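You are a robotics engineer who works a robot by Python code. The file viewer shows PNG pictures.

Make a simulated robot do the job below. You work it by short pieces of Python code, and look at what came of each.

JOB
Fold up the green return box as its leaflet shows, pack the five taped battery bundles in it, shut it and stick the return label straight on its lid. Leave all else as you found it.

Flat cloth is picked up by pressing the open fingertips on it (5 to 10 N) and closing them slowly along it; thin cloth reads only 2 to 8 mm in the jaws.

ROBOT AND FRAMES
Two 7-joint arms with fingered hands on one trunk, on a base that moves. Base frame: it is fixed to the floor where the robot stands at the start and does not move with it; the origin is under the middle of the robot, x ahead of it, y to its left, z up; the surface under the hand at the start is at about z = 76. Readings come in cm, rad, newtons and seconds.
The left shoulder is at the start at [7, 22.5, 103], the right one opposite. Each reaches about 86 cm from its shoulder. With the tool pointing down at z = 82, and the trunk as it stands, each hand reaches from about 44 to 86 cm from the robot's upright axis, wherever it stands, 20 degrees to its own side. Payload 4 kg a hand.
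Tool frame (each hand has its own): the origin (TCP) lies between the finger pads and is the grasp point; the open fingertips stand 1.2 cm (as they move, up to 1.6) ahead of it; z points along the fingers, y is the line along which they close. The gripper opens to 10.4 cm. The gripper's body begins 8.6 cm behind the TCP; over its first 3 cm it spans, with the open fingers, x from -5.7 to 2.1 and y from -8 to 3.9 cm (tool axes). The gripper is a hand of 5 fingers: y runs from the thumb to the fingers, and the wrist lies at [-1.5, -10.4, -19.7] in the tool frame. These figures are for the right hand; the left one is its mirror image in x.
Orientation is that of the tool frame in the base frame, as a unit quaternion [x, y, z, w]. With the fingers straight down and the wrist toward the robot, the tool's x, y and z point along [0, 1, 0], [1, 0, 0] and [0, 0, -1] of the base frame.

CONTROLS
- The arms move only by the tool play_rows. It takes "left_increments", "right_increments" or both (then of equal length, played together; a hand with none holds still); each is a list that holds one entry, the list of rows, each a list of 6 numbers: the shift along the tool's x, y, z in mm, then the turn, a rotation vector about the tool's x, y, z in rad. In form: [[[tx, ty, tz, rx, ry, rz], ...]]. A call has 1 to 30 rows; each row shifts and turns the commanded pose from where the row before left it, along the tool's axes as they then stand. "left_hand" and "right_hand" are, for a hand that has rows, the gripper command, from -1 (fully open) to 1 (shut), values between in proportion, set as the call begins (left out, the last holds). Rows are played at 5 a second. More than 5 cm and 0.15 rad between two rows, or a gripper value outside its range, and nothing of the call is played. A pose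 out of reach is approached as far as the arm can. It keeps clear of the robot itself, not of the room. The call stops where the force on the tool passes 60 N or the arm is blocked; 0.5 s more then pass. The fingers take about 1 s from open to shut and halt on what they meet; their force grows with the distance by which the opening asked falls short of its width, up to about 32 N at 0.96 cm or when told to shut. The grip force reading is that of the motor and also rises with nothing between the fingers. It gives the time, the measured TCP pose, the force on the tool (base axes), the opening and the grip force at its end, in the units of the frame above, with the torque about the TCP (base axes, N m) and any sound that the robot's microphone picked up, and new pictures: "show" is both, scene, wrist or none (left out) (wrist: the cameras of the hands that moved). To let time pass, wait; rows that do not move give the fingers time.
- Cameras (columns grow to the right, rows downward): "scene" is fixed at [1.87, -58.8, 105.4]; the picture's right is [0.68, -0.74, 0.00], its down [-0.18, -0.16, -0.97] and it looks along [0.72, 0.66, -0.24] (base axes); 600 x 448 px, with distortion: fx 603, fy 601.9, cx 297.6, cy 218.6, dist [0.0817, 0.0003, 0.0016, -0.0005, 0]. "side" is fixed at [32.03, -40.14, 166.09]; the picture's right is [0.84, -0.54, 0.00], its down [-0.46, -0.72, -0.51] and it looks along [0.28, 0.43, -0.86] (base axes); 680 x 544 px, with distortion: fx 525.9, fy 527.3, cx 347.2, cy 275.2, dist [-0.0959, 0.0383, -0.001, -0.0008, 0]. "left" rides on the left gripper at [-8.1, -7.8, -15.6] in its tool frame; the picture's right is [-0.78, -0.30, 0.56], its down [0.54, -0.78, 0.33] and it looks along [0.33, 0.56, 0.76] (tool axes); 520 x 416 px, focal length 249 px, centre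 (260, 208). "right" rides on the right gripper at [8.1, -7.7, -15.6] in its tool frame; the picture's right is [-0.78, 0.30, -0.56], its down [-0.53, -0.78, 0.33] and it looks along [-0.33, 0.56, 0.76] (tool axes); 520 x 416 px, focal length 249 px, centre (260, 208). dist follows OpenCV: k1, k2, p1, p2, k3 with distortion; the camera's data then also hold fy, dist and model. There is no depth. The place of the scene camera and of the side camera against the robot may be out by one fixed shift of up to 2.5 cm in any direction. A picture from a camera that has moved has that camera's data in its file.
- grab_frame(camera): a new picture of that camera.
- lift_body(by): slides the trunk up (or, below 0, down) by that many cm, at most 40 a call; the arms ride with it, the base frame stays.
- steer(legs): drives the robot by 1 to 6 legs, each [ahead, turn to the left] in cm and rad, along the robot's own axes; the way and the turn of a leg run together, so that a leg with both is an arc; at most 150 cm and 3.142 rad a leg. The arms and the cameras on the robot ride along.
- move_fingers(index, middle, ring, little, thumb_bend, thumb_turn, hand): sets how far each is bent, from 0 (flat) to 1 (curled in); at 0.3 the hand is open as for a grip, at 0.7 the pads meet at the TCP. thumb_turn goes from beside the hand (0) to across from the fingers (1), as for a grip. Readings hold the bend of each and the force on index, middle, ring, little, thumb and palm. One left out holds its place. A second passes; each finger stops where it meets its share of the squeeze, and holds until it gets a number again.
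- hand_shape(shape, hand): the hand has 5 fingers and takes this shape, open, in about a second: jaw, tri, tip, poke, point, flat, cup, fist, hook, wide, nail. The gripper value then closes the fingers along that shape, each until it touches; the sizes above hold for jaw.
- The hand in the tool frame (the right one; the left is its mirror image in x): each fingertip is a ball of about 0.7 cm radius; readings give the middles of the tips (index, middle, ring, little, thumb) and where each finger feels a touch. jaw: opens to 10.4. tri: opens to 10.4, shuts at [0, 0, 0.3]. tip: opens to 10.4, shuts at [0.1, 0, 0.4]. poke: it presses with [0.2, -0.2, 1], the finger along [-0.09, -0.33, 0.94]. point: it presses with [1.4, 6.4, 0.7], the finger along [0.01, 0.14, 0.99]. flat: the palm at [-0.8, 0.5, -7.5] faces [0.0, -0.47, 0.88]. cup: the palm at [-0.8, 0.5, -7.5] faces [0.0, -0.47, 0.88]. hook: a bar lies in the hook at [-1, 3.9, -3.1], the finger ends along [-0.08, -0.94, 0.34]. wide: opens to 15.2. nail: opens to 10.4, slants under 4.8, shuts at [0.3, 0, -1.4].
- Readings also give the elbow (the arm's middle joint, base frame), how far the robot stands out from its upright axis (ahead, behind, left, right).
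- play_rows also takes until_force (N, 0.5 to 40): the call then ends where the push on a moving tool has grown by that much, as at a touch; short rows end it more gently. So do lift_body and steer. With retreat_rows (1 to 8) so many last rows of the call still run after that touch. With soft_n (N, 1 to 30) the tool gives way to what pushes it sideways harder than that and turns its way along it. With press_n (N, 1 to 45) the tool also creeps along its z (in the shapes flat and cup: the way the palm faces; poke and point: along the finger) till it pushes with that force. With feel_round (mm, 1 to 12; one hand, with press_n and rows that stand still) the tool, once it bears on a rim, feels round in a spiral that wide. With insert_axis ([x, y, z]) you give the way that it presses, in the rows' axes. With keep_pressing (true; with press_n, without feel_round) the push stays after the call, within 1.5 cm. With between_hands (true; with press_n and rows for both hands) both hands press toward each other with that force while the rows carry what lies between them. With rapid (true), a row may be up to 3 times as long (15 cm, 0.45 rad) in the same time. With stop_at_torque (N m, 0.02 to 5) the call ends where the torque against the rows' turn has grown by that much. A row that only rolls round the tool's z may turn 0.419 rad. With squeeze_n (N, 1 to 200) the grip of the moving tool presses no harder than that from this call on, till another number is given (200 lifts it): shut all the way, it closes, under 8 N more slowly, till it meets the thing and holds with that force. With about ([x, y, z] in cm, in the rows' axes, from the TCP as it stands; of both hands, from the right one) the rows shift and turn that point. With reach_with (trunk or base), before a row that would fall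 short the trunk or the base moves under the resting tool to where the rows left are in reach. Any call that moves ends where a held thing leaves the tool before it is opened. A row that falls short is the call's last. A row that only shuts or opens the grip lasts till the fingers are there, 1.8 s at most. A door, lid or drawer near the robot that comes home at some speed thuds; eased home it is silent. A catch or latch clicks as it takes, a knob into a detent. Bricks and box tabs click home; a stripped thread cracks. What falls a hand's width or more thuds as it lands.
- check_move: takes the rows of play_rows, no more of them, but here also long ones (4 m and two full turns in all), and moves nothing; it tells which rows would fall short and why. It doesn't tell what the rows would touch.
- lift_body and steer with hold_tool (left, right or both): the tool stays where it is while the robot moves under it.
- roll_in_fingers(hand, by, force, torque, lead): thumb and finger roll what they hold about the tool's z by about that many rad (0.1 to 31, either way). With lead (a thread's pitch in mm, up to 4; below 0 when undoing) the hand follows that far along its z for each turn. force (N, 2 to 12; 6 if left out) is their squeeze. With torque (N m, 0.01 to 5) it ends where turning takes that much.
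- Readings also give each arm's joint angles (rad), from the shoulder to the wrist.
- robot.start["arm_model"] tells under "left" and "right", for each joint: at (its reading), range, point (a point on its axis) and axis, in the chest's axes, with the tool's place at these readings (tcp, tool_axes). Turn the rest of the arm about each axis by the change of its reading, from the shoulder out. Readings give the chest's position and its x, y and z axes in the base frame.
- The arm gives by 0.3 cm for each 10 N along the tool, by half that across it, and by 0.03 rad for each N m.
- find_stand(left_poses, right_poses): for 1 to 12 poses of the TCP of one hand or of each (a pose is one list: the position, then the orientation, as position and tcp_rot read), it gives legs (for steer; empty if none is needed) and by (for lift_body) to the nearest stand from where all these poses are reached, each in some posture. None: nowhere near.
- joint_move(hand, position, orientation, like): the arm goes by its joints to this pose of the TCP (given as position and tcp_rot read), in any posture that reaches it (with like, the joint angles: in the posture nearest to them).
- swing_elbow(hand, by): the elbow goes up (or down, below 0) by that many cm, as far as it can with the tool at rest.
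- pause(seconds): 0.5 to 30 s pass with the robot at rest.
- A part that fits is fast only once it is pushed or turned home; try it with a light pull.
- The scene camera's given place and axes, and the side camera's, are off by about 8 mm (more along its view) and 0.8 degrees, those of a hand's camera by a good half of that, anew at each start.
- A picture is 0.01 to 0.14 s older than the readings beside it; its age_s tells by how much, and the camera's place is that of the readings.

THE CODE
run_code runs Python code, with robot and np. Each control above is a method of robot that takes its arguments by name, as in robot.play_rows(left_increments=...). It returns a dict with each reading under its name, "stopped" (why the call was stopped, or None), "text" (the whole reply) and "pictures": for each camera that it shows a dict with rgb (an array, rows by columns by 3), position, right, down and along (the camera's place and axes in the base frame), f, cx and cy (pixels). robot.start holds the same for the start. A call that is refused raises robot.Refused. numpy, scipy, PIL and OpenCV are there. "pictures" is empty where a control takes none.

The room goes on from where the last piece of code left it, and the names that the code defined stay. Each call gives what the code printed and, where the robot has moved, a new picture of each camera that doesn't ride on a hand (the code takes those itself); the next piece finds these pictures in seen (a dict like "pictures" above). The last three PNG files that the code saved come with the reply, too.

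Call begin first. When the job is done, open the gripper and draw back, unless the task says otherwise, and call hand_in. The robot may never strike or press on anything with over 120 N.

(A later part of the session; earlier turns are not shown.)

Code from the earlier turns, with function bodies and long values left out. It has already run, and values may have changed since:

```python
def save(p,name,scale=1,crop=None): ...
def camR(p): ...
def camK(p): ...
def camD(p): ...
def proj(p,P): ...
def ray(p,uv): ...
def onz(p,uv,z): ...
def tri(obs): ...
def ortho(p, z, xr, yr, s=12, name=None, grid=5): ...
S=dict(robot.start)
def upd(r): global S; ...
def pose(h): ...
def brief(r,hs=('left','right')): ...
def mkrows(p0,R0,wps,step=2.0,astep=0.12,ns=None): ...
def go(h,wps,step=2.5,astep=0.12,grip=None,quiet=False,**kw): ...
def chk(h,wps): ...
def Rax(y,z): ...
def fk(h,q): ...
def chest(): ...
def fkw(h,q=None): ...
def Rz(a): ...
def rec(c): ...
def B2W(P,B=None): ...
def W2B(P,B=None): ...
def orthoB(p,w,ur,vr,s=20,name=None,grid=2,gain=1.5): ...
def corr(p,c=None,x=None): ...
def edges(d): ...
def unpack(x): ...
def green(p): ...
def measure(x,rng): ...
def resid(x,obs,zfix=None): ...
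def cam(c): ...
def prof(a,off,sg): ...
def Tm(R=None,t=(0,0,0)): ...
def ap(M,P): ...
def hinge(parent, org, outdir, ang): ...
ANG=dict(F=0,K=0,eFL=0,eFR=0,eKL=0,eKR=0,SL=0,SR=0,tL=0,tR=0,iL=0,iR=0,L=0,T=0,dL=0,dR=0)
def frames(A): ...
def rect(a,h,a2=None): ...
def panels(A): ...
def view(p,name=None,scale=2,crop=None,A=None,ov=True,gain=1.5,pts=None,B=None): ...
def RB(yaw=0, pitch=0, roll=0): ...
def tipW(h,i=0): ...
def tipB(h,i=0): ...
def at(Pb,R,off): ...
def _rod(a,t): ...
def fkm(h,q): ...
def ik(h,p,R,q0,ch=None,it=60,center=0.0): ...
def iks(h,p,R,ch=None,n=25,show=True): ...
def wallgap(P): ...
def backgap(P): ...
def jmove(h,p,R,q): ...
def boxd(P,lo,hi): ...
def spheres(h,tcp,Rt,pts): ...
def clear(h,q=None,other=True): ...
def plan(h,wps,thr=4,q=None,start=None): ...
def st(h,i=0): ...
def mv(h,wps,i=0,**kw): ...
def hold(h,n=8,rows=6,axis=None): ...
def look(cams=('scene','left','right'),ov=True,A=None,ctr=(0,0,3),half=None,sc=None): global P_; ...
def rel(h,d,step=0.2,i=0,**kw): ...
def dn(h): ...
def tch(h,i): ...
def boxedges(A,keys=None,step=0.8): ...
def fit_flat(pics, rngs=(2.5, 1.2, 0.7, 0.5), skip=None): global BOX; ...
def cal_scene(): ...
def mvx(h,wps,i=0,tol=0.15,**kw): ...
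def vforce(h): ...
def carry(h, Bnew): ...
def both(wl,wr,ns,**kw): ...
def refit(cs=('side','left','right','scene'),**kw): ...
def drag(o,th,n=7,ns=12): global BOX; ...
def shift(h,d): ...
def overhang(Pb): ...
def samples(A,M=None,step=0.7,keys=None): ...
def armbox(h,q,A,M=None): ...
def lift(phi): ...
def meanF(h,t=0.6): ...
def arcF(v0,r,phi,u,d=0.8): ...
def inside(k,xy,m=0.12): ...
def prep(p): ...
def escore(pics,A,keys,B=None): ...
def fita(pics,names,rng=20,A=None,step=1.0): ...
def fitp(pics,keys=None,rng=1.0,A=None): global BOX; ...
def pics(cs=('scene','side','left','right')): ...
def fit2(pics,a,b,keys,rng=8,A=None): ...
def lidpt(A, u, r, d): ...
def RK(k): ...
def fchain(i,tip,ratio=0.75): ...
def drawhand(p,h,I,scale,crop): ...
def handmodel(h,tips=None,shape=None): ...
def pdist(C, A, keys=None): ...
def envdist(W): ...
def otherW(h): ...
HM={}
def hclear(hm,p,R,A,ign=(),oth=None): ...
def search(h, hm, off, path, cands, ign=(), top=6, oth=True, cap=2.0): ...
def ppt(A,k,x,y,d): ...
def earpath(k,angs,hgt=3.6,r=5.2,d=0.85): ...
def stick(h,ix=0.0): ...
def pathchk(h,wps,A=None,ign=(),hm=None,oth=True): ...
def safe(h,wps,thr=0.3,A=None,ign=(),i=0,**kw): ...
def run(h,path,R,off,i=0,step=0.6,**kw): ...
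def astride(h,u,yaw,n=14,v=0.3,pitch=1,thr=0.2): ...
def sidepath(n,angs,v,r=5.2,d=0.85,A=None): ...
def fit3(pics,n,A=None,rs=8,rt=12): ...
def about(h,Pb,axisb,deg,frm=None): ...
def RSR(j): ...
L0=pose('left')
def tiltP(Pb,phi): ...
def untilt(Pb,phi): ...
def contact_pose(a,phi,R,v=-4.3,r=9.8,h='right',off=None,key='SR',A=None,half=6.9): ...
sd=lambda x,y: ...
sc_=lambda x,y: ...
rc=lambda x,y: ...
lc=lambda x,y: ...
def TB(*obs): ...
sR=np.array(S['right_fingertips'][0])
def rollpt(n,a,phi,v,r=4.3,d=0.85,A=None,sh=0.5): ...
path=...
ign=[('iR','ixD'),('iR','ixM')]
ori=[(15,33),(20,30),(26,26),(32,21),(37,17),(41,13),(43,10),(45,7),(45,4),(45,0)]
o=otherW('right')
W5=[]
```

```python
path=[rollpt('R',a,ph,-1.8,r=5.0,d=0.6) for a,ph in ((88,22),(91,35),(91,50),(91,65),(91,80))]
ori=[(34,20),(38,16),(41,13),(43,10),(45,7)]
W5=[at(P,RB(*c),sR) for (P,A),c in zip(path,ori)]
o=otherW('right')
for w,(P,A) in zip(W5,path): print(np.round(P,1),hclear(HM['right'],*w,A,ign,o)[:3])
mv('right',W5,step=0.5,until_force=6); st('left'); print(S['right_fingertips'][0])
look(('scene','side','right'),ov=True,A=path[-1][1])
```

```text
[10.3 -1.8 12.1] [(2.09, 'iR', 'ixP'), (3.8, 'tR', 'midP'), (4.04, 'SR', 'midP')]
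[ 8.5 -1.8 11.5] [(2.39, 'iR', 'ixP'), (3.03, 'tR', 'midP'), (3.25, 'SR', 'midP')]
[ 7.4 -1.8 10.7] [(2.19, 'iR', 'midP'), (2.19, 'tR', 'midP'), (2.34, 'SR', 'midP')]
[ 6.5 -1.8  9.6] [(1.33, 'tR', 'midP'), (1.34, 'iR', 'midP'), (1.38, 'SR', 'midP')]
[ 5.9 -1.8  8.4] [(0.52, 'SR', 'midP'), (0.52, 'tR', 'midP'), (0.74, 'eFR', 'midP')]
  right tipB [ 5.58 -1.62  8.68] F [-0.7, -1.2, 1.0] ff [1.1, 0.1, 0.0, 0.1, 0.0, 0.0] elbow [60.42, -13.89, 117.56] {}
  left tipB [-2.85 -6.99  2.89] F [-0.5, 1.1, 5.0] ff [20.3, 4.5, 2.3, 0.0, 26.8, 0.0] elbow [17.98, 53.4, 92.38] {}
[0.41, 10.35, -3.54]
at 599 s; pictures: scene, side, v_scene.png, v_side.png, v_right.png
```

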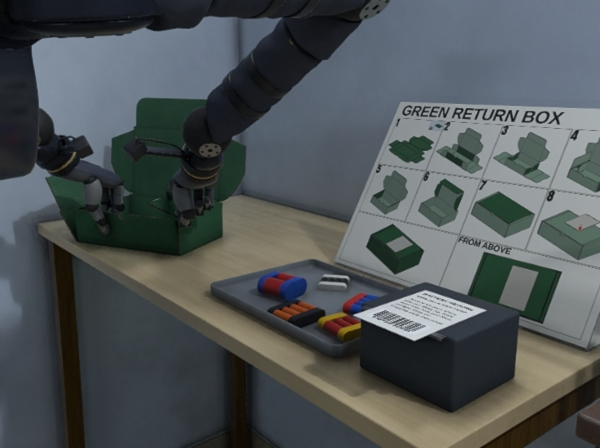

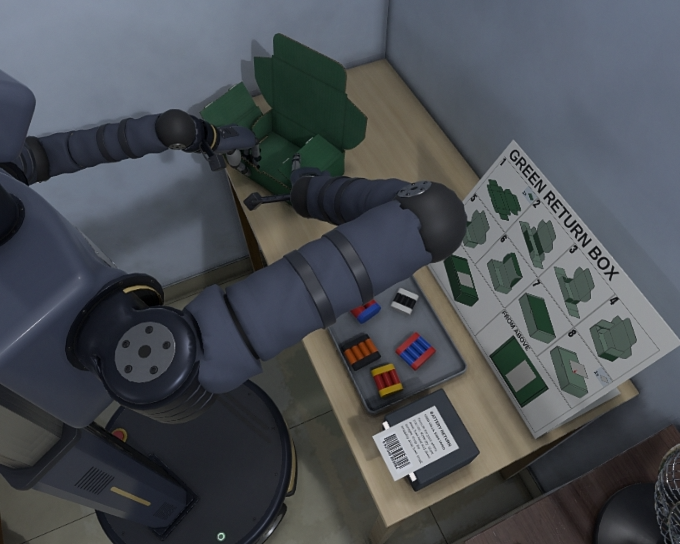

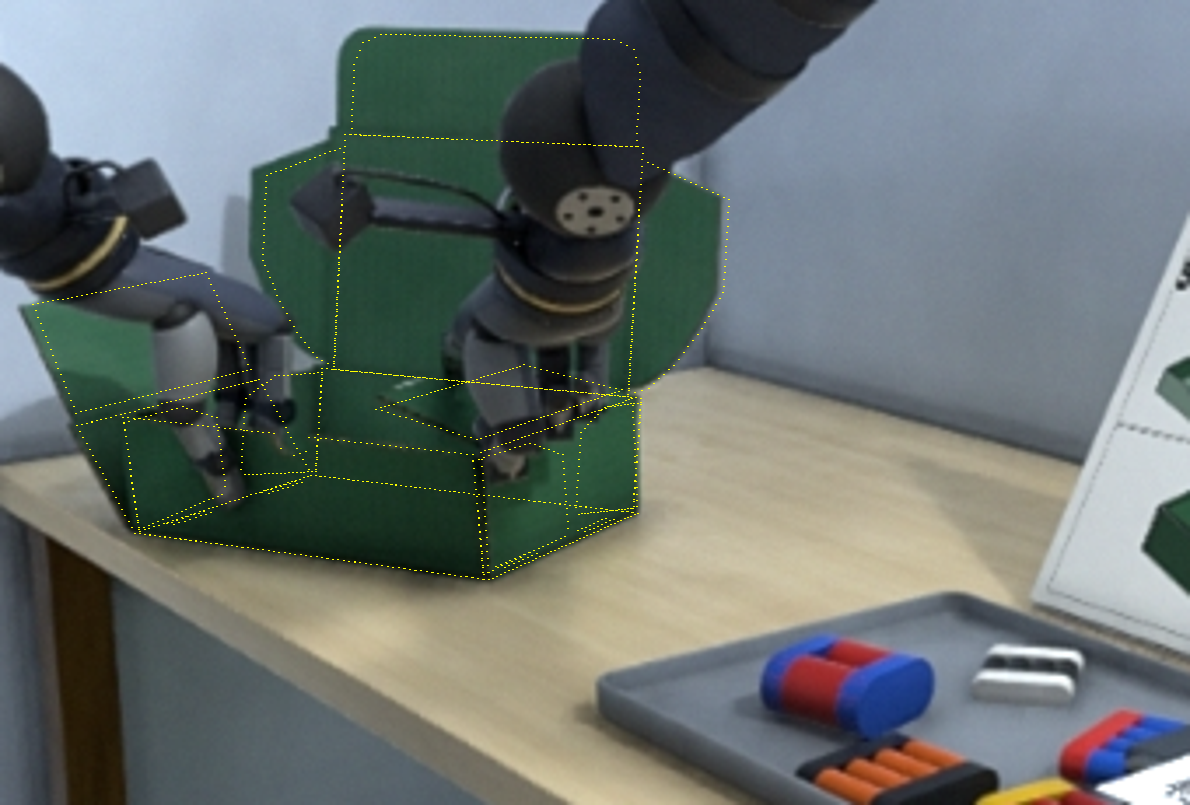

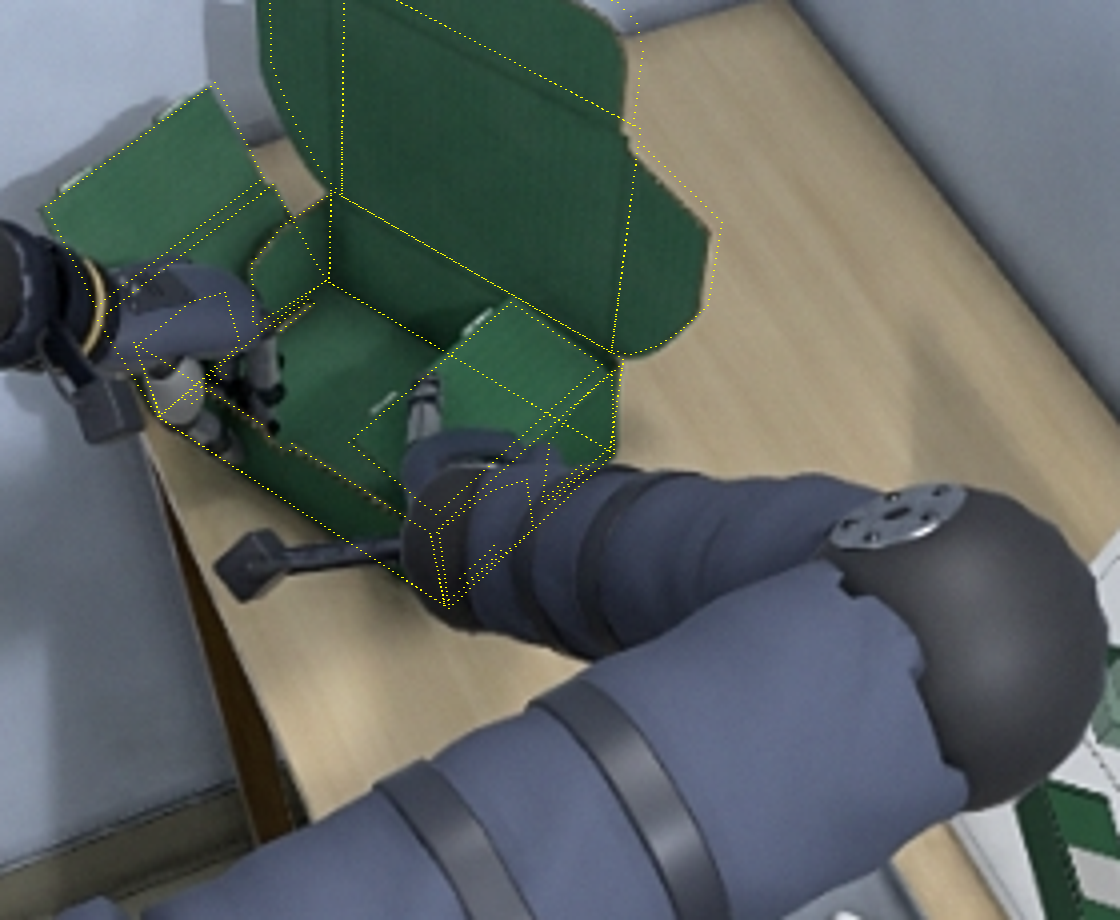

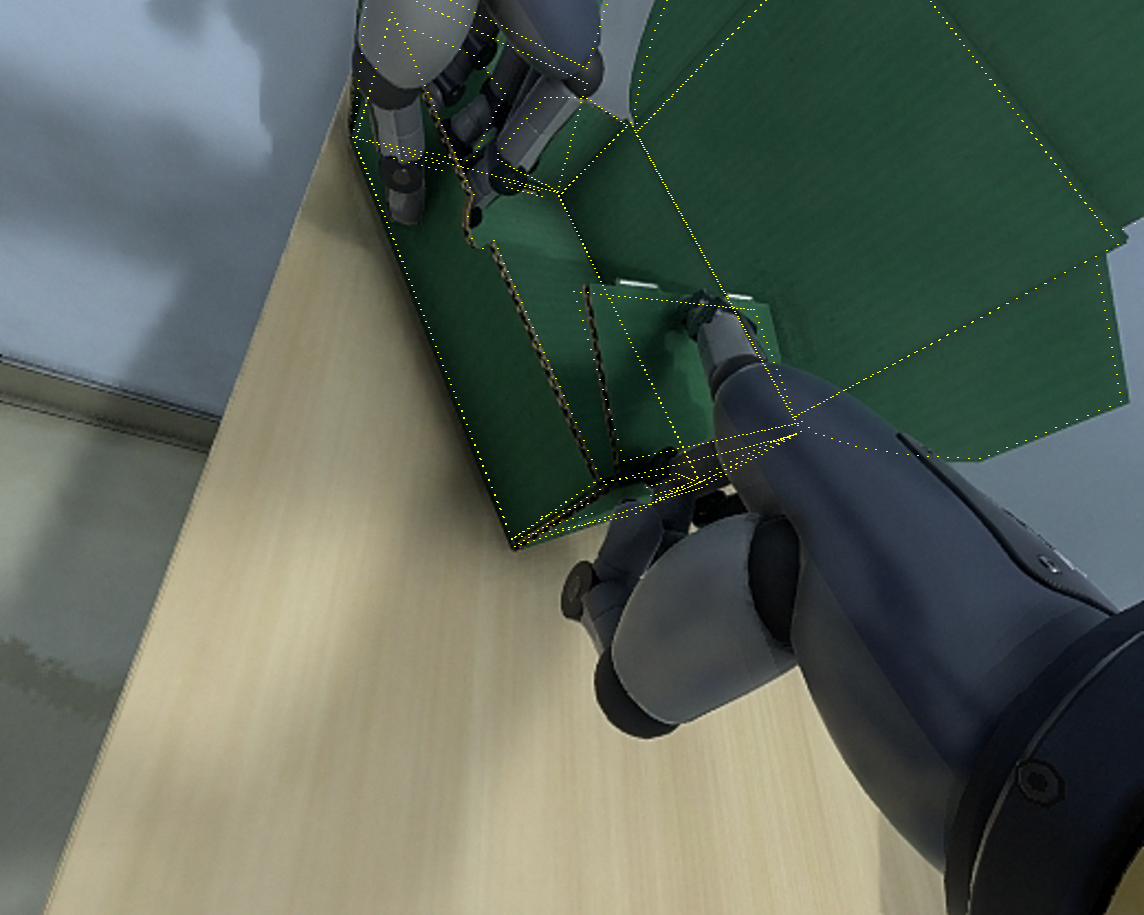

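```python
back=[at(P,RB(*c),sR) for P,c in (((7.0,-1.8,10.6),(43,10)),((9.5,-1.8,12.0),(40,13)),((13,-2,12.3),(36,15)),((17,-2.5,12.5),(33,15)),((21,-3,13),(30,15)))]
mv('right',back,step=0.8)
look(('scene','side','right'),ov=False)
ANG.update(SR=60,tR=15,iR=15)
pics_=[P_['scene'],P_['side'],P_['right']]
fita(pics_,['K'],5); fit3(pics_,'R',rs=10,rt=24); fitp(pics_,rng=0.4)
look(('scene','side','right'))
for pt in (25,10,0):
    print(pt); iks('right',B2W((10,-1.2,4)),RB(90,pt))
```

```text
  right tipB [20.95 -3.58 12.61] F [0.0, -0.4, -0.1] ff [0.0, 0.1, 0.0, 0.0, 0.1, 0.0] elbow [55.74, -29.57, 115.55] {}
  K 74.0 score 49/47;
   SR 56.0 fold 7.0 score 184
  pose [65.4  37.79] 0.3423 moved [-0.11 -0.23  0.17] score 720
25
right [ 1.27  0.38 -1.73  1.04 -0.45  0.79  1.53] margin 0.78 elbow [ 58.96 -12.37 105.26] wrist [75.02 11.7  93.93] wall [78.13 52.02]
right [ 0.83  0.22 -0.74  1.04  1.67 -1.18 -1.29] margin 0.63 elbow [ 52.82 -10.04  93.96] wrist [75.02 11.7  93.93] wall [76.69 52.02]
right [ 1.56  0.22 -2.41  1.04 -2.67 -0.79 -2.09] margin 0.16 elbow [ 59.9   -7.47 113.15] wrist [75.02 11.7  93.93] wall [73.15 52.03]
10
right [ 1.36  0.32 -1.76  1.09 -0.83  0.78  1.91] margin 0.72 elbow [ 59.53 -10.36 107.79] wrist [73.64 15.56 98.08] wall [76.06 48.4 ]
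right [ 1.05  0.29 -1.14  1.09 -1.44  1.07  2.08] margin 0.69 elbow [ 56.53 -10.34  99.54] wrist [73.64 15.56 98.08] wall [76.46 48.4 ]
right [ 0.96  0.24 -0.95  1.09  1.54 -1.17 -1.05] margin 0.64 elbow [55.11 -9.37 97.25] wrist [73.65 15.56 98.08] wall [75.7 48.4]
right [ 1.71  0.09 -2.57  1.09 -2.76 -0.68 -1.87] margin 0.00 elbow [ 58.9   -3.46 117.74] wrist [73.64 15.57 98.09] wall [69.32 48.39]
0
right [ 1.38  0.26 -1.72  1.08 -1.1   0.88  2.15] margin 0.66 elbow [ 59.42  -8.34 108.3 ] wrist [ 72.54  18.63 100.19] wall [74.07 45.51]
right [ 1.14  0.24 -1.25  1.08 -1.54  1.12  2.22] margin 0.64 elbow [ 57.4   -8.45 101.81] wrist [ 72.54  18.63 100.19] wall [74.47 45.51]
right [ 1.07  0.21 -1.1   1.08  1.48 -1.2  -0.92] margin 0.61 elbow [56.4  -7.91 99.86] wrist [ 72.55  18.63 100.19] wall [74.07 45.51]
at 603 s; pictures: scene, side, v_scene.png, v_side.png, v_right.png
```

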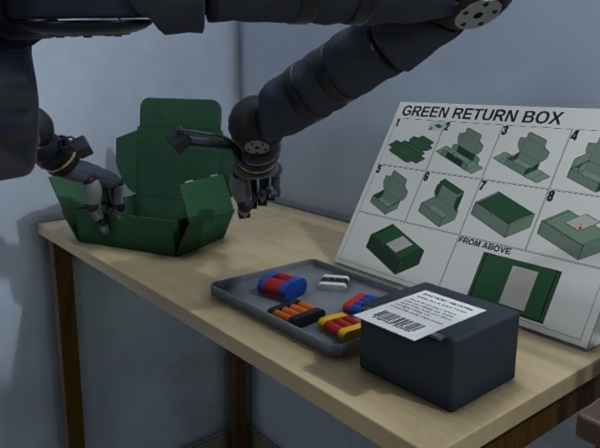

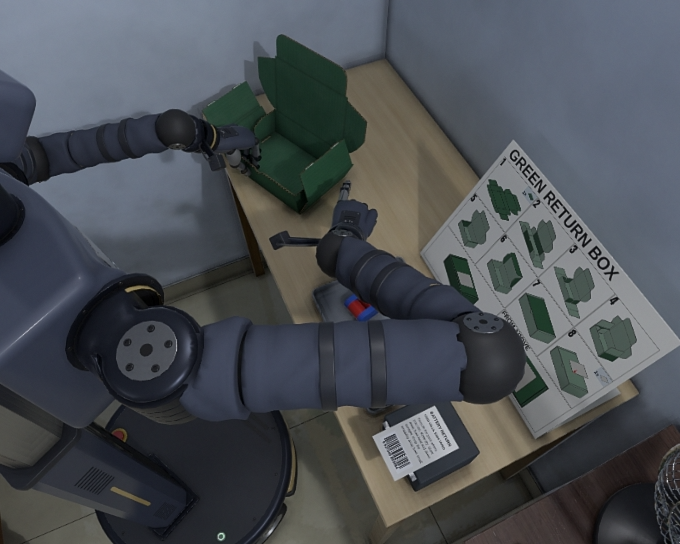

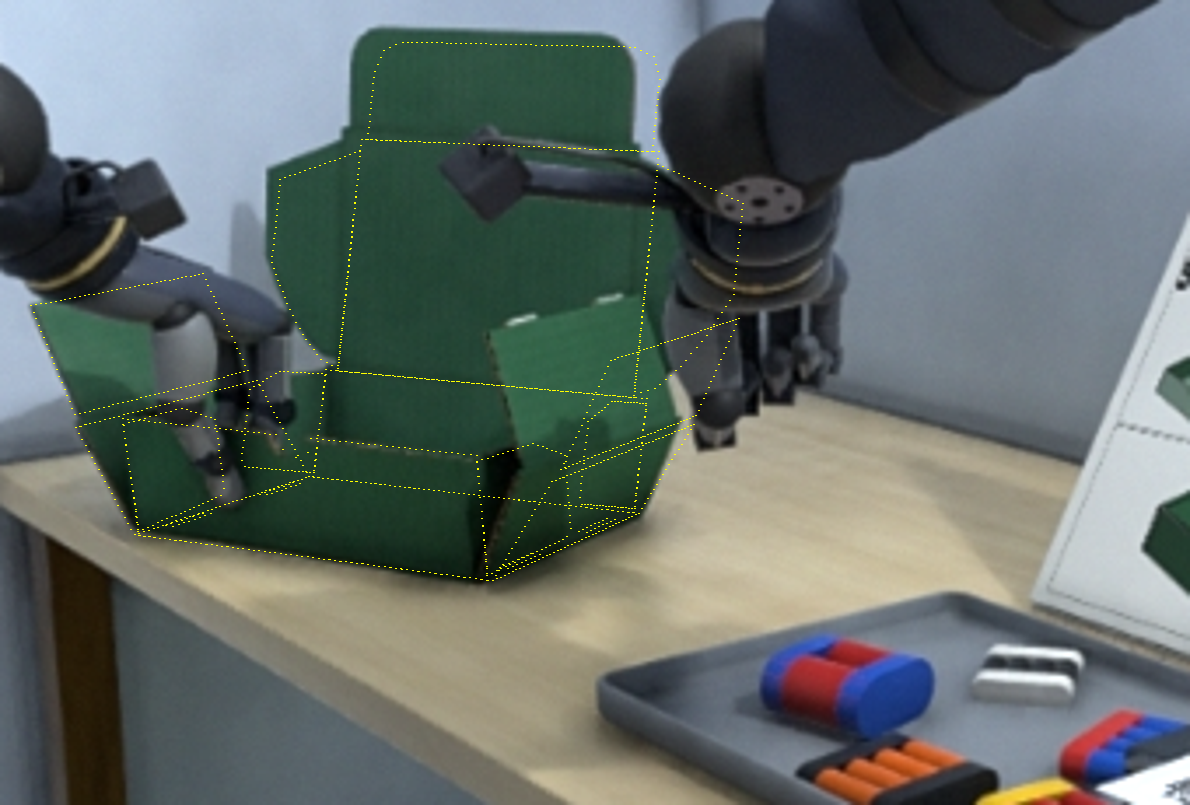

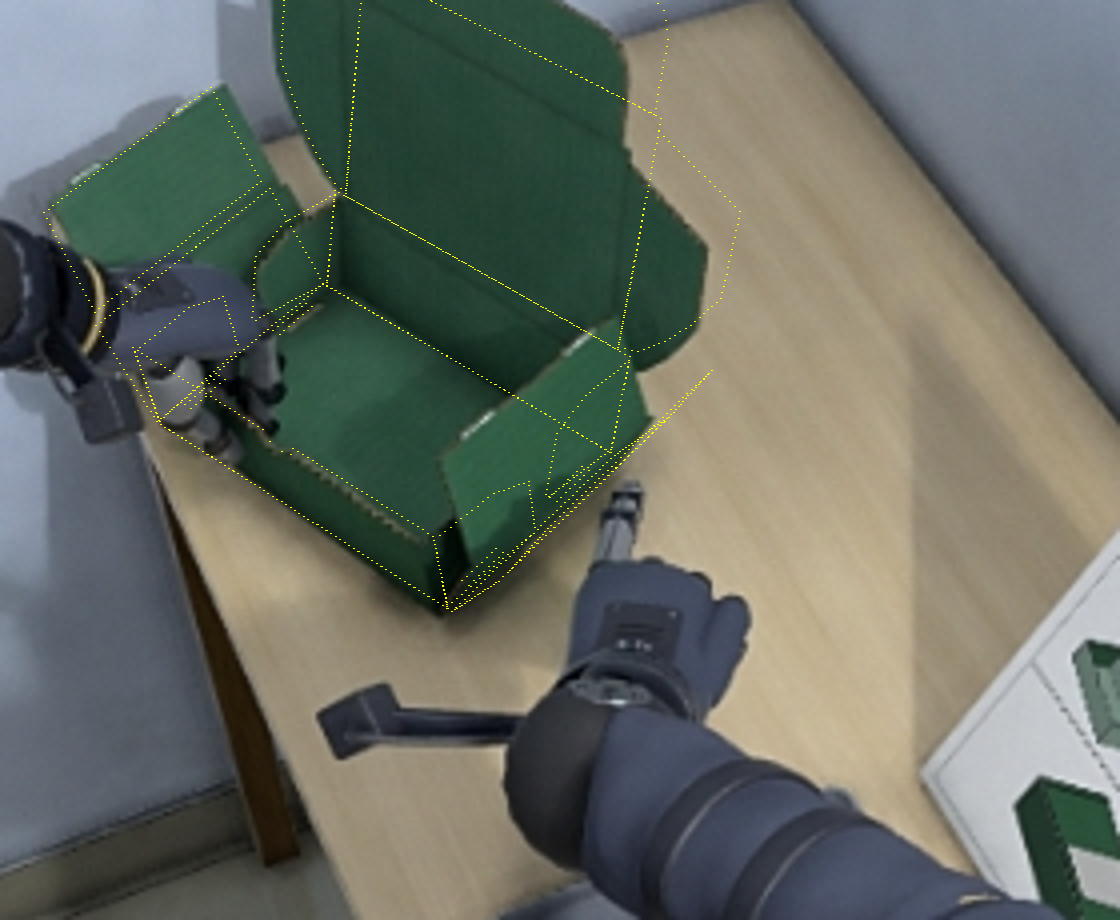

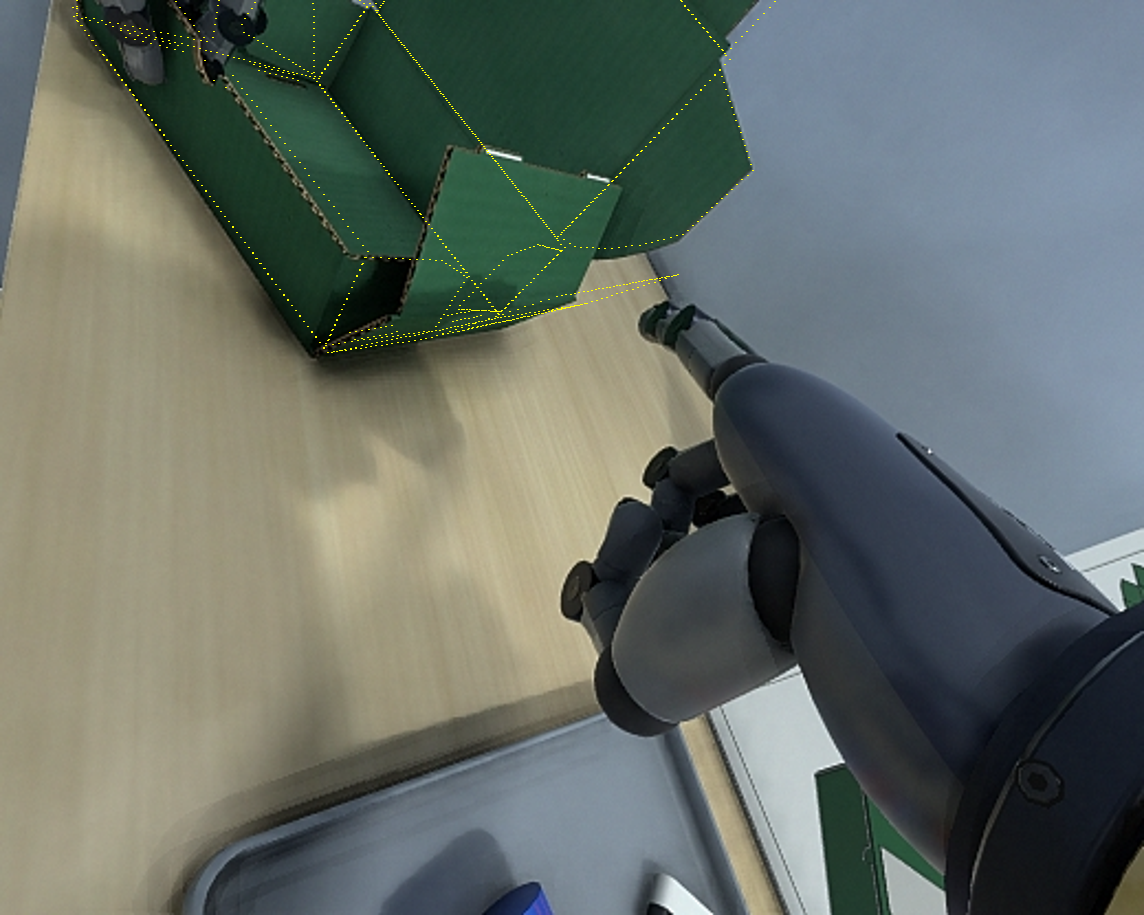

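```python
ANG.update(SR=67,tR=24,iR=24,K=81)
BOX=dict(o=np.array([65.6,37.9,76.47]),th=0.31)
pics_=[P_['scene'],P_['side'],P_['right']]
fitp(pics_,keys=['base','F','K','L','T','dR','dL','SL','iL'],rng=0.6); fit3(pics_,'R',rs=6,rt=9); fita(pics_,['K','F'],3); fita(pics_,['L'],3); fitp(pics_,rng=0.3); print(ANG)
for c,p in P_.items():
    if c=='scene': view(p,'v_scene.png',3.5,(40,90,380,320))
    elif c=='side': view(p,'v_side.png',4,(190,60,470,290))
    else: view(p,'v_%s.png'%c,2.2)
```

```text
pose [65.16 37.62] 0.2892 moved [-0.44 -0.28 -0.31] score 714
   SR 65.0 fold 42.5 score 211
  K 78.0 score 67/62;  F 85.0 score 153/146;
  L 4.0 score 48/37;
  pose [65.11 37.6 ] 0.2903 moved [-0.05 -0.02  0.02] score 967
{'F': 85.0, 'K': 78.0, 'eFL': 90.0, 'eFR': 84.0, 'eKL': 92.0, 'eKR': 86, 'SL': np.float64(59.0), 'SR': np.float64(65.0), 'tL': np.float64(3.5), 'tR': np.float64(21.25), 'iL': np.float64(3.5), 'iR': np.float64(21.25), 'L': 4.0, 'T': 0, 'dL': 0, 'dR': 0}
at 603 s; pictures: v_scene.png, v_side.png, v_right.png
```

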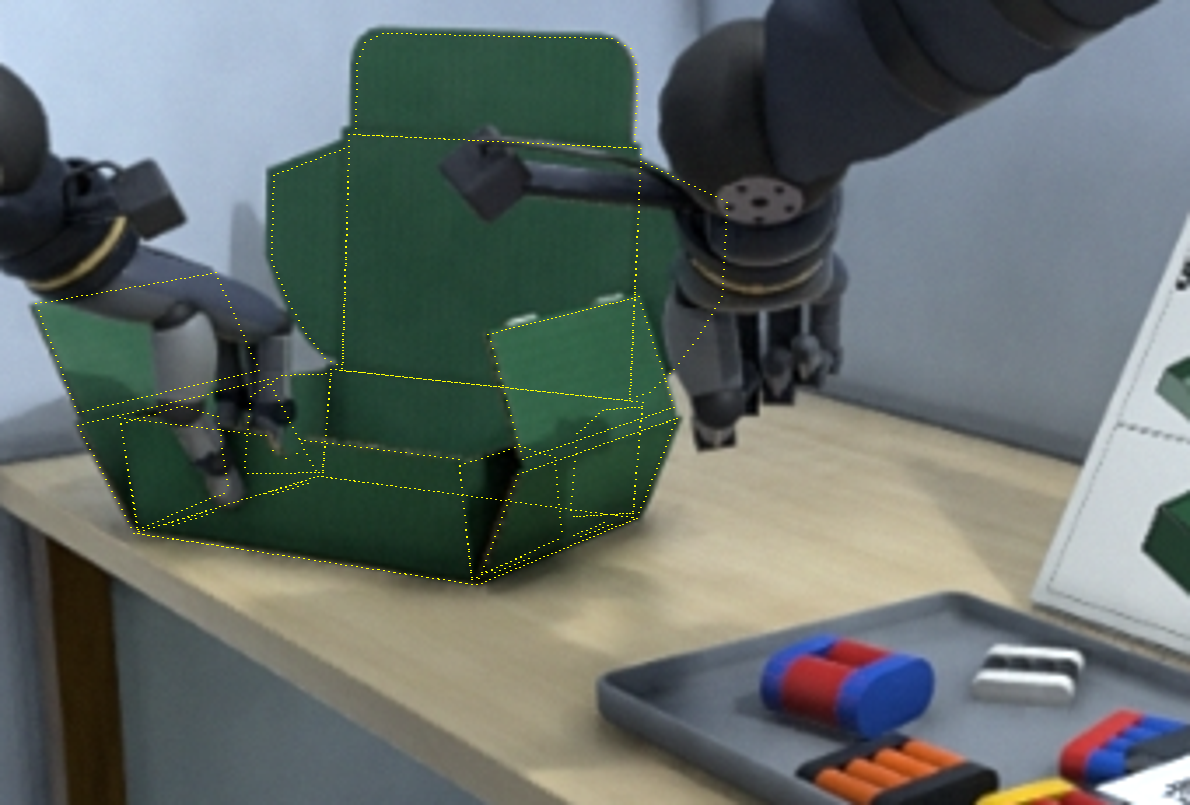

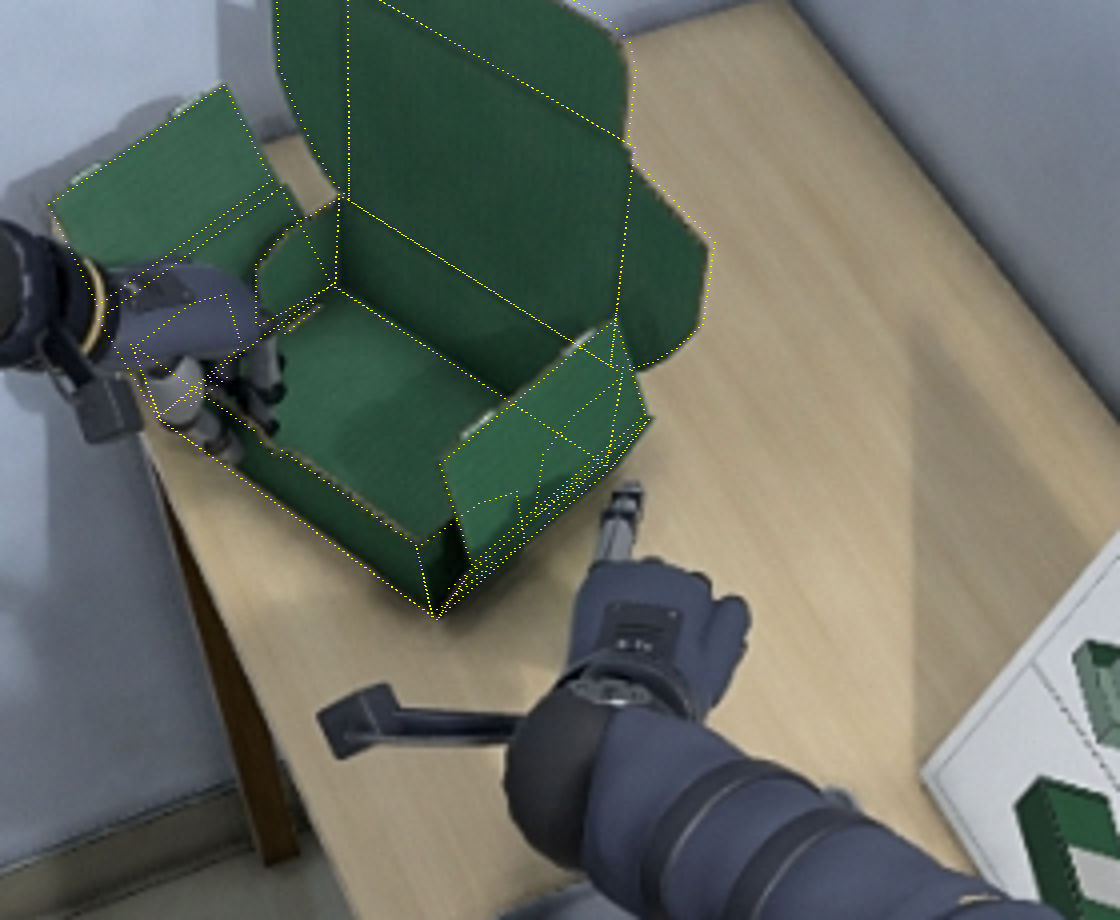

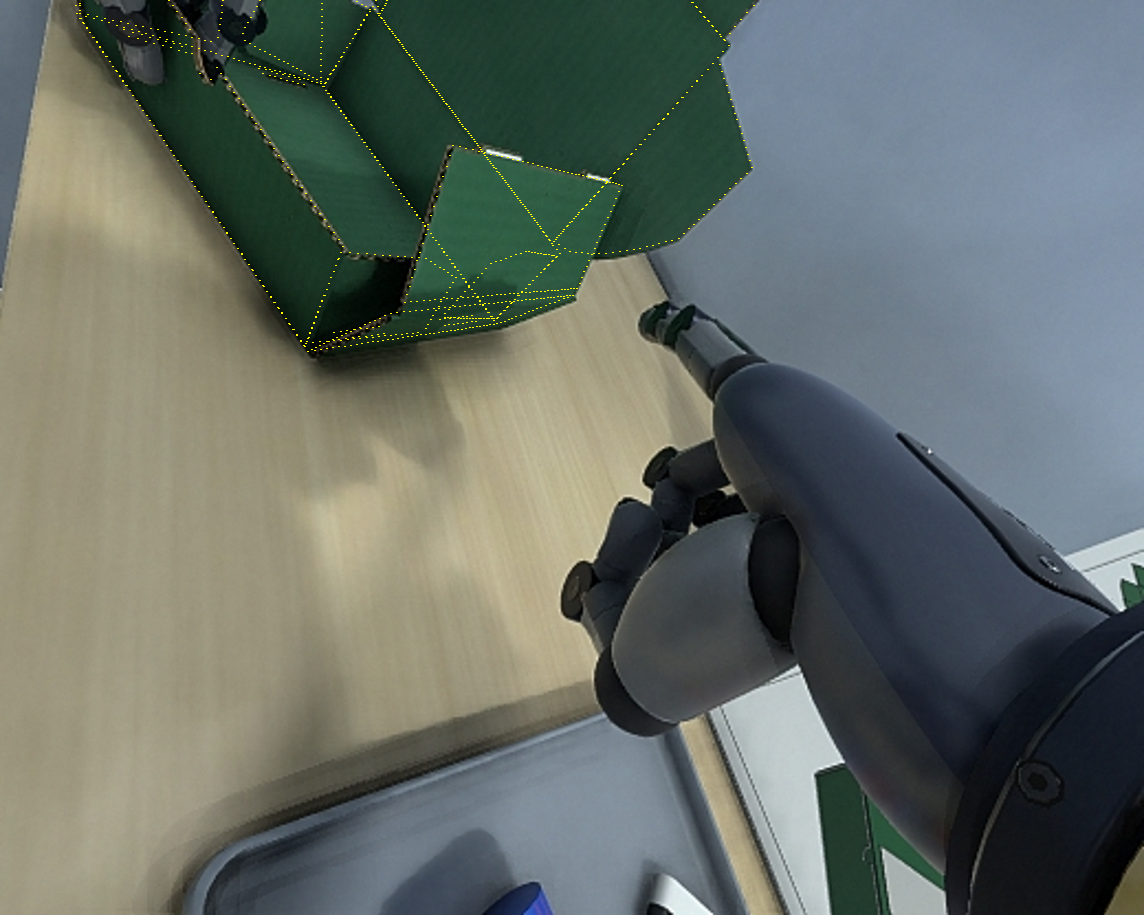

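```python
rel('right',(0,-1,6),step=1.5)
upd(robot.hand_shape(shape='jaw',hand='right')); upd(robot.pause(seconds=1))
JT={}
for g in (-1,-0.5,0,0.3,0.6,0.85):
    upd(robot.play_rows(right_increments=[[[0]*6]*3],right_hand=g)); JT[g]=np.array(S['right_fingertips']); print(g,S['right_grip_width'],S['right_fingertips'],S['right_bend'])
upd(robot.play_rows(right_increments=[[[0]*6]*3],right_hand=-0.2)); print(S['right_grip_width'],S['right_fingertips'])
p=P_['right']; view(p,'z.png',9,(130,100,220,170),ov=False,gain=2.5)
```

```text
right tipB [20.73 -3.09 18.62] F [0.4, -0.1, -0.7] ff [0.0, 0.0, 0.1, 0.0, 0.0, 0.1] elbow [54.37, -31.47, 118.37] {}
-1 9.7 [[0.61, 5.87, 0.21], [-1.12, 5.87, 0.42], [-2.72, 5.91, 0.03], [-4.27, 5.7, -1.97], [-0.06, -5.92, 0.17]] [0.31, 0.3, 0.3, 0.3, 0.33, 0.97]
-0.5 7.85 [[0.62, 4.55, 0.34], [-1.07, 4.58, 0.48], [-2.68, 4.7, -0.02], [-4.32, 4.81, -1.28], [-0.03, -4.67, 0.3]] [0.4, 0.4, 0.4, 0.4, 0.4, 0.99]
0 5.13 [[0.65, 3.31, 0.35], [-1.07, 3.28, 0.35], [-2.67, 3.39, 0.0], [-4.22, 3.6, -1.3], [0.02, -3.31, 0.36]] [0.5, 0.5, 0.5, 0.5, 0.5, 1.0]
0.3 3.44 [[0.59, 2.48, 0.42], [-1.06, 2.61, 0.48], [-2.67, 2.61, 0.03], [-4.2, 2.78, -1.27], [0.13, -2.62, 0.28]] [0.56, 0.56, 0.56, 0.56, 0.57, 1.0]
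0.6 2.11 [[0.65, 1.76, 0.39], [-1.07, 1.62, 0.37], [-2.69, 1.8, 0.0], [-4.36, 1.98, -1.13], [-0.04, -1.92, 0.31]] [0.62, 0.62, 0.62, 0.62, 0.62, 1.0]
0.85 0.62 [[0.61, 1.03, 0.38], [-1.16, 1.07, 0.42], [-2.75, 1.19, -0.03], [-4.29, 1.44, -1.21], [0.06, -1.11, 0.32]] [0.68, 0.67, 0.67, 0.67, 0.68, 1.0]
6.32 [[0.67, 3.73, 0.35], [-1.12, 3.82, 0.36], [-2.66, 3.86, 0.15], [-4.28, 4.17, -1.19], [0.03, -3.95, 0.38]]
at 616 s; pictures: scene, side, z.png
```

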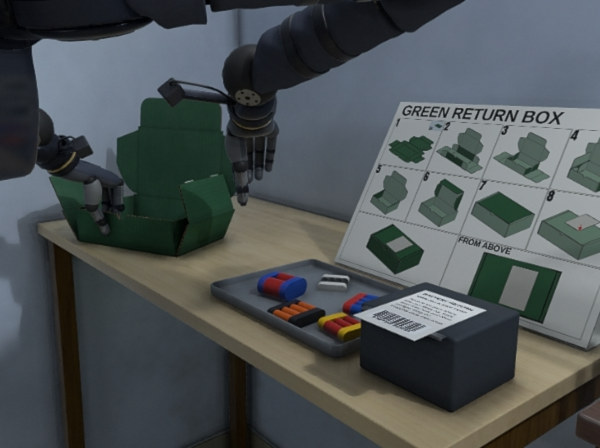

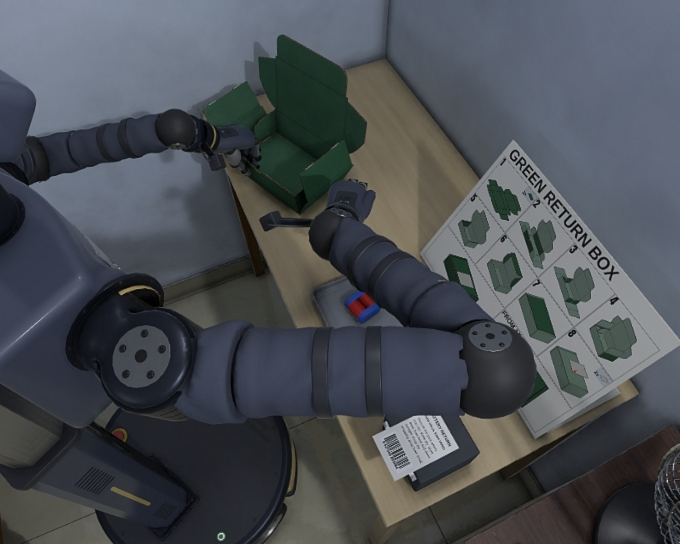

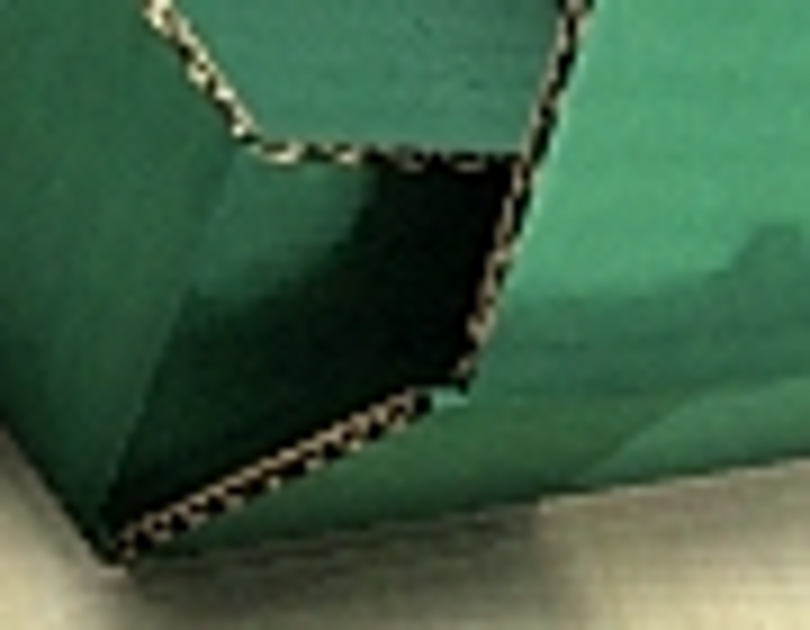

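```python
ANG.update(tR=42,iR=0.5)
def jtips(g):
    gs=sorted(JT); return np.array([[np.interp(g,gs,[JT[k][i][j] for k in gs]) for j in range(3)] for i in range(5)])
def jawA(n,a,t,i,g,pitch,v=0.0,r=4.7,d=0.75,h='right',yaw=None):
    A=dict(ANG); A['S'+n]=a; A['t'+n]=t; A['i'+n]=i; s=1 if n=='R' else -1
    T=jtips(g)*([1,1,1] if h=='right' else [-1,1,1]); R=RB(s*90 if yaw is None else yaw,pitch)
    w=at(ppt(A,'i'+n,-s*v,r,d),R,T[1]); return w,A,T
def showjaw(w,A,T,h='right',ign=()):
    hm=handmodel(h,T,'jaw'); print('  f',np.round(W2B(w[0]+w[1].apply(T[1])),1),'th',np.round(W2B(w[0]+w[1].apply(T[4])),1),hclear(hm,*w,A,ign,otherW(h))[:5])
g0=-0.15
WA=[]
for a,t,i,pt,r,d in ((65,42,0,15,5.0,3.0),(65,42,0,15,5.0,1.3),(78,42,0,16,4.9,1.0),(90,45,0,18,4.8,0.8),(90,60,0,20,4.7,0.75),(90,75,0,20,4.7,0.75),(90,90,0,20,4.7,0.75)):
    w,A,T=jawA('R',a,t,i,g0,pt,r=r,d=d); showjaw(w,A,T); WA.append(w)
up=(WA[0][0]+[0,0,7],WA[0][1])
q=np.array([1.27,0.38,-1.73,1.04,-0.45,0.79,1.53])
for w in [up]+WA:
    q,e,m,pts=ik('right',*w,q,center=0.3); Cs,Rs,nm_=spheres('right',*fkw('right',q)); env={k:round(float((dd-Rs).min()),1) for k,dd in envdist(Cs).items() if (dd-Rs).min()<8}
    print(np.round(q,2),'%.2f %.2f'%(e,m),np.round(pts[3]),env)
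HM['right']=handmodel('right')
print(pathchk('right',[up])); print(plan('right',[up])); print(chk('right',[up]))
```

```text
f [15.3 -0.  12.2] th [22.4 -1.1 10.3] [(1.5, 'iR', 'midM'), (5.04, 'tR', 'midD'), (5.52, 'dR', 'litD'), (5.63, 'SR', 'midD'), (6.52, 'eFR', 'ixD')]
  f [13.6 -0.  11.7] th [20.8 -1.1  9.8] [(-0.12, 'iR', 'midM'), (4.38, 'tR', 'midD'), (5.04, 'SR', 'midD'), (5.37, 'eFR', 'ixD'), (5.46, 'dR', 'litD')]
  f [10.7 -0.  11.7] th [17.8 -1.1  9.7] [(-0.01, 'iR', 'midM'), (4.21, 'tR', 'midD'), (4.88, 'SR', 'midD'), (5.0, 'eFR', 'ixD'), (5.19, 'eKR', 'ringD')]
  f [ 8.   0.  10.9] th [15.  -1.1  8.7] [(0.01, 'iR', 'midD'), (3.52, 'SR', 'thD'), (3.52, 'tR', 'thD'), (3.89, 'eFR', 'thD'), (4.42, 'eKR', 'thD')]
  f [ 7.  -0.   9.8] th [14.  -1.1  7.3] [(-0.04, 'iR', 'midD'), (2.0, 'SR', 'thD'), (2.0, 'tR', 'thD'), (2.24, 'eFR', 'thD'), (3.09, 'eKR', 'thD')]
  f [6.3 0.  8.6] th [13.2 -1.1  6.1] [(-0.04, 'iR', 'midD'), (0.98, 'eFR', 'thD'), (1.15, 'SR', 'thD'), (1.18, 'tR', 'thD'), (2.34, 'eKR', 'thD')]
  f [5.9 0.  7.2] th [12.9 -1.1  4.7] [(-0.04, 'iR', 'midD'), (0.38, 'eFR', 'thD'), (0.77, 'SR', 'thD'), (1.51, 'tR', 'thD'), (1.9, 'eKR', 'thD')]
[ 1.58  0.67 -1.69  1.41 -0.76  0.89  2.04] 0.00 0.88 [ 59. -21. 115.] {}
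[ 1.38  0.65 -1.58  1.36 -0.88  0.87  1.98] 0.00 0.99 [ 59. -21. 109.] {}
[ 1.34  0.61 -1.53  1.35 -0.94  0.87  2.02] 0.00 0.98 [ 59. -20. 108.] {}
[ 1.32  0.55 -1.51  1.33 -0.97  0.85  2.06] 0.00 0.95 [ 59. -18. 108.] {}
[ 1.29  0.49 -1.5   1.29 -0.97  0.81  2.04] 0.00 0.89 [ 59. -16. 106.] {}
[ 1.24  0.47 -1.47  1.26 -0.96  0.8   1.99] 0.00 0.87 [ 59. -15. 105.] {}
[ 1.21  0.44 -1.46  1.23 -0.97  0.79  1.98] 0.00 0.84 [ 59. -15. 104.] {}
[ 1.18  0.42 -1.45  1.21 -0.98  0.79  1.95] 0.00 0.82 [ 58. -14. 103.] {}
 path [(6.6, 'iR', 'ixD'), (6.76, 'dR', 'litD'), (8.05, 'L', 'litD'), (8.23, 'T', 'litM')]
6.6
 plan right margin 0.00 err 2.37 {} q [ 2.05  0.42 -2.53  1.41  0.27  0.76  1.38] elbow [ 57.81 -15.08 127.39]
[ 2.05  0.42 -2.53  1.41  0.27  0.76  1.38]
every row is in reach
right fingertips at the last pose, as now bent (base frame): [[67.7, 22.5, 95.7], [69.4, 23.0, 95.7], [70.9, 23.5, 96.0], [72.5, 23.8, 97.3], [70.5, 15.5, 93.8]]
at 616 s; pictures: scene, side
```

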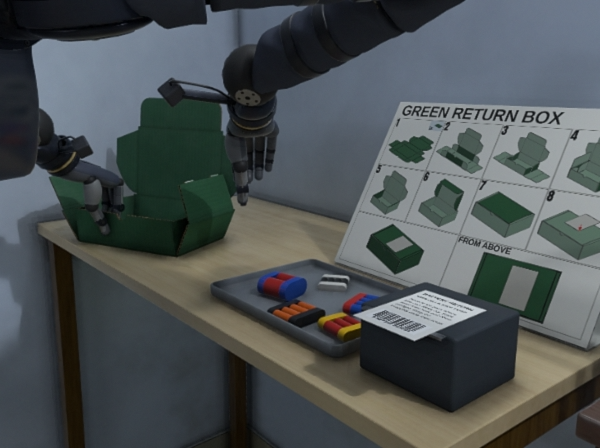

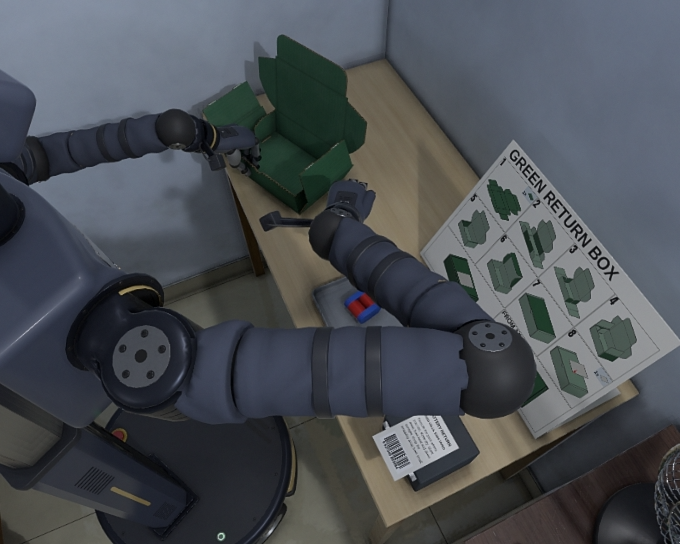

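```python
def jcheck(h,q1,A=None,n=12):
    q0=np.array(S[h+'_joint angles']); A=A or ANG; o=otherW(h); worst={}
    for s in np.linspace(0,1,n):
        q=q0+(np.array(q1)-q0)*s; tcp,Rt,pts=fkw(h,q)
        for d,k,nm in hclear(HM[h],tcp,Rt,A,(),o)[:5]:
            if d<worst.get(k,(99,))[0]: worst[k]=(d,k,nm)
        Cs,Rs,nm_=spheres(h,tcp,Rt,pts); Cs,Rs=Cs[:7],Rs[:7]
        D=envdist(Cs); D.update(pdist(W2B(Cs),A))
        for k,dd in D.items():
            d=round(float((dd-Rs).min()),1)
            if d<worst.get(k,(99,))[0]: worst[k]=(d,k,'arm')
    w=sorted(worst.values())[:4]; print(' jpath',w); return w[0][0]
q1=[1.58,0.67,-1.69,1.41,-0.76,0.89,2.04]; print(S['right_joint angles'])
if jcheck('right',q1)>2.5:
    jmove('right',*up,q1)
    upd(robot.play_rows(right_increments=[[[0]*6]*2],right_hand=g0)); HM['right']=handmodel('right')
    safe('right',WA[:1],i=1,thr=0.5)
    look(('scene','side','right'))
```

```text
[1.81, 1.0, -2.159, 2.304, 0.431, -0.745, 1.382]
 jpath [(6.58, 'dR', 'litD'), (6.79, 'iR', 'midD'), (7.96, 'L', 'litD'), (8.03, 'T', 'litD')]
t 619.0 stopped: None {}
  right p [69.49 19.11 95.08] q [-0.142, 0.981, 0.13, -0.02] F [-0.2, -0.3, -0.3] w 6.32 ff [0.1, 0.1, 0.0, 0.0, 0.1, 0.1]
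[1.583, 0.668, -1.695, 1.415, -0.756, 0.888, 2.04] [59.27, -21.49, 114.75]
 path [(1.52, 'iR', 'midM'), (5.02, 'tR', 'midD'), (5.45, 'dR', 'litD'), (5.62, 'SR', 'midD')]
 plan right margin 0.86 err 0.00 {} q [ 1.45  0.64 -1.7   1.36 -0.76  0.83  1.93] elbow [ 59.18 -20.65 111.21]
  right tipB [15.11 -0.06 11.97] F [0.0, -0.1, 0.7] ff [0.0, 0.0, 0.0, 0.1, 0.1, 0.1] elbow [59.14, -20.62, 111.21] {}
at 621 s; pictures: scene, side, v_scene.png, v_side.png, v_right.png
```

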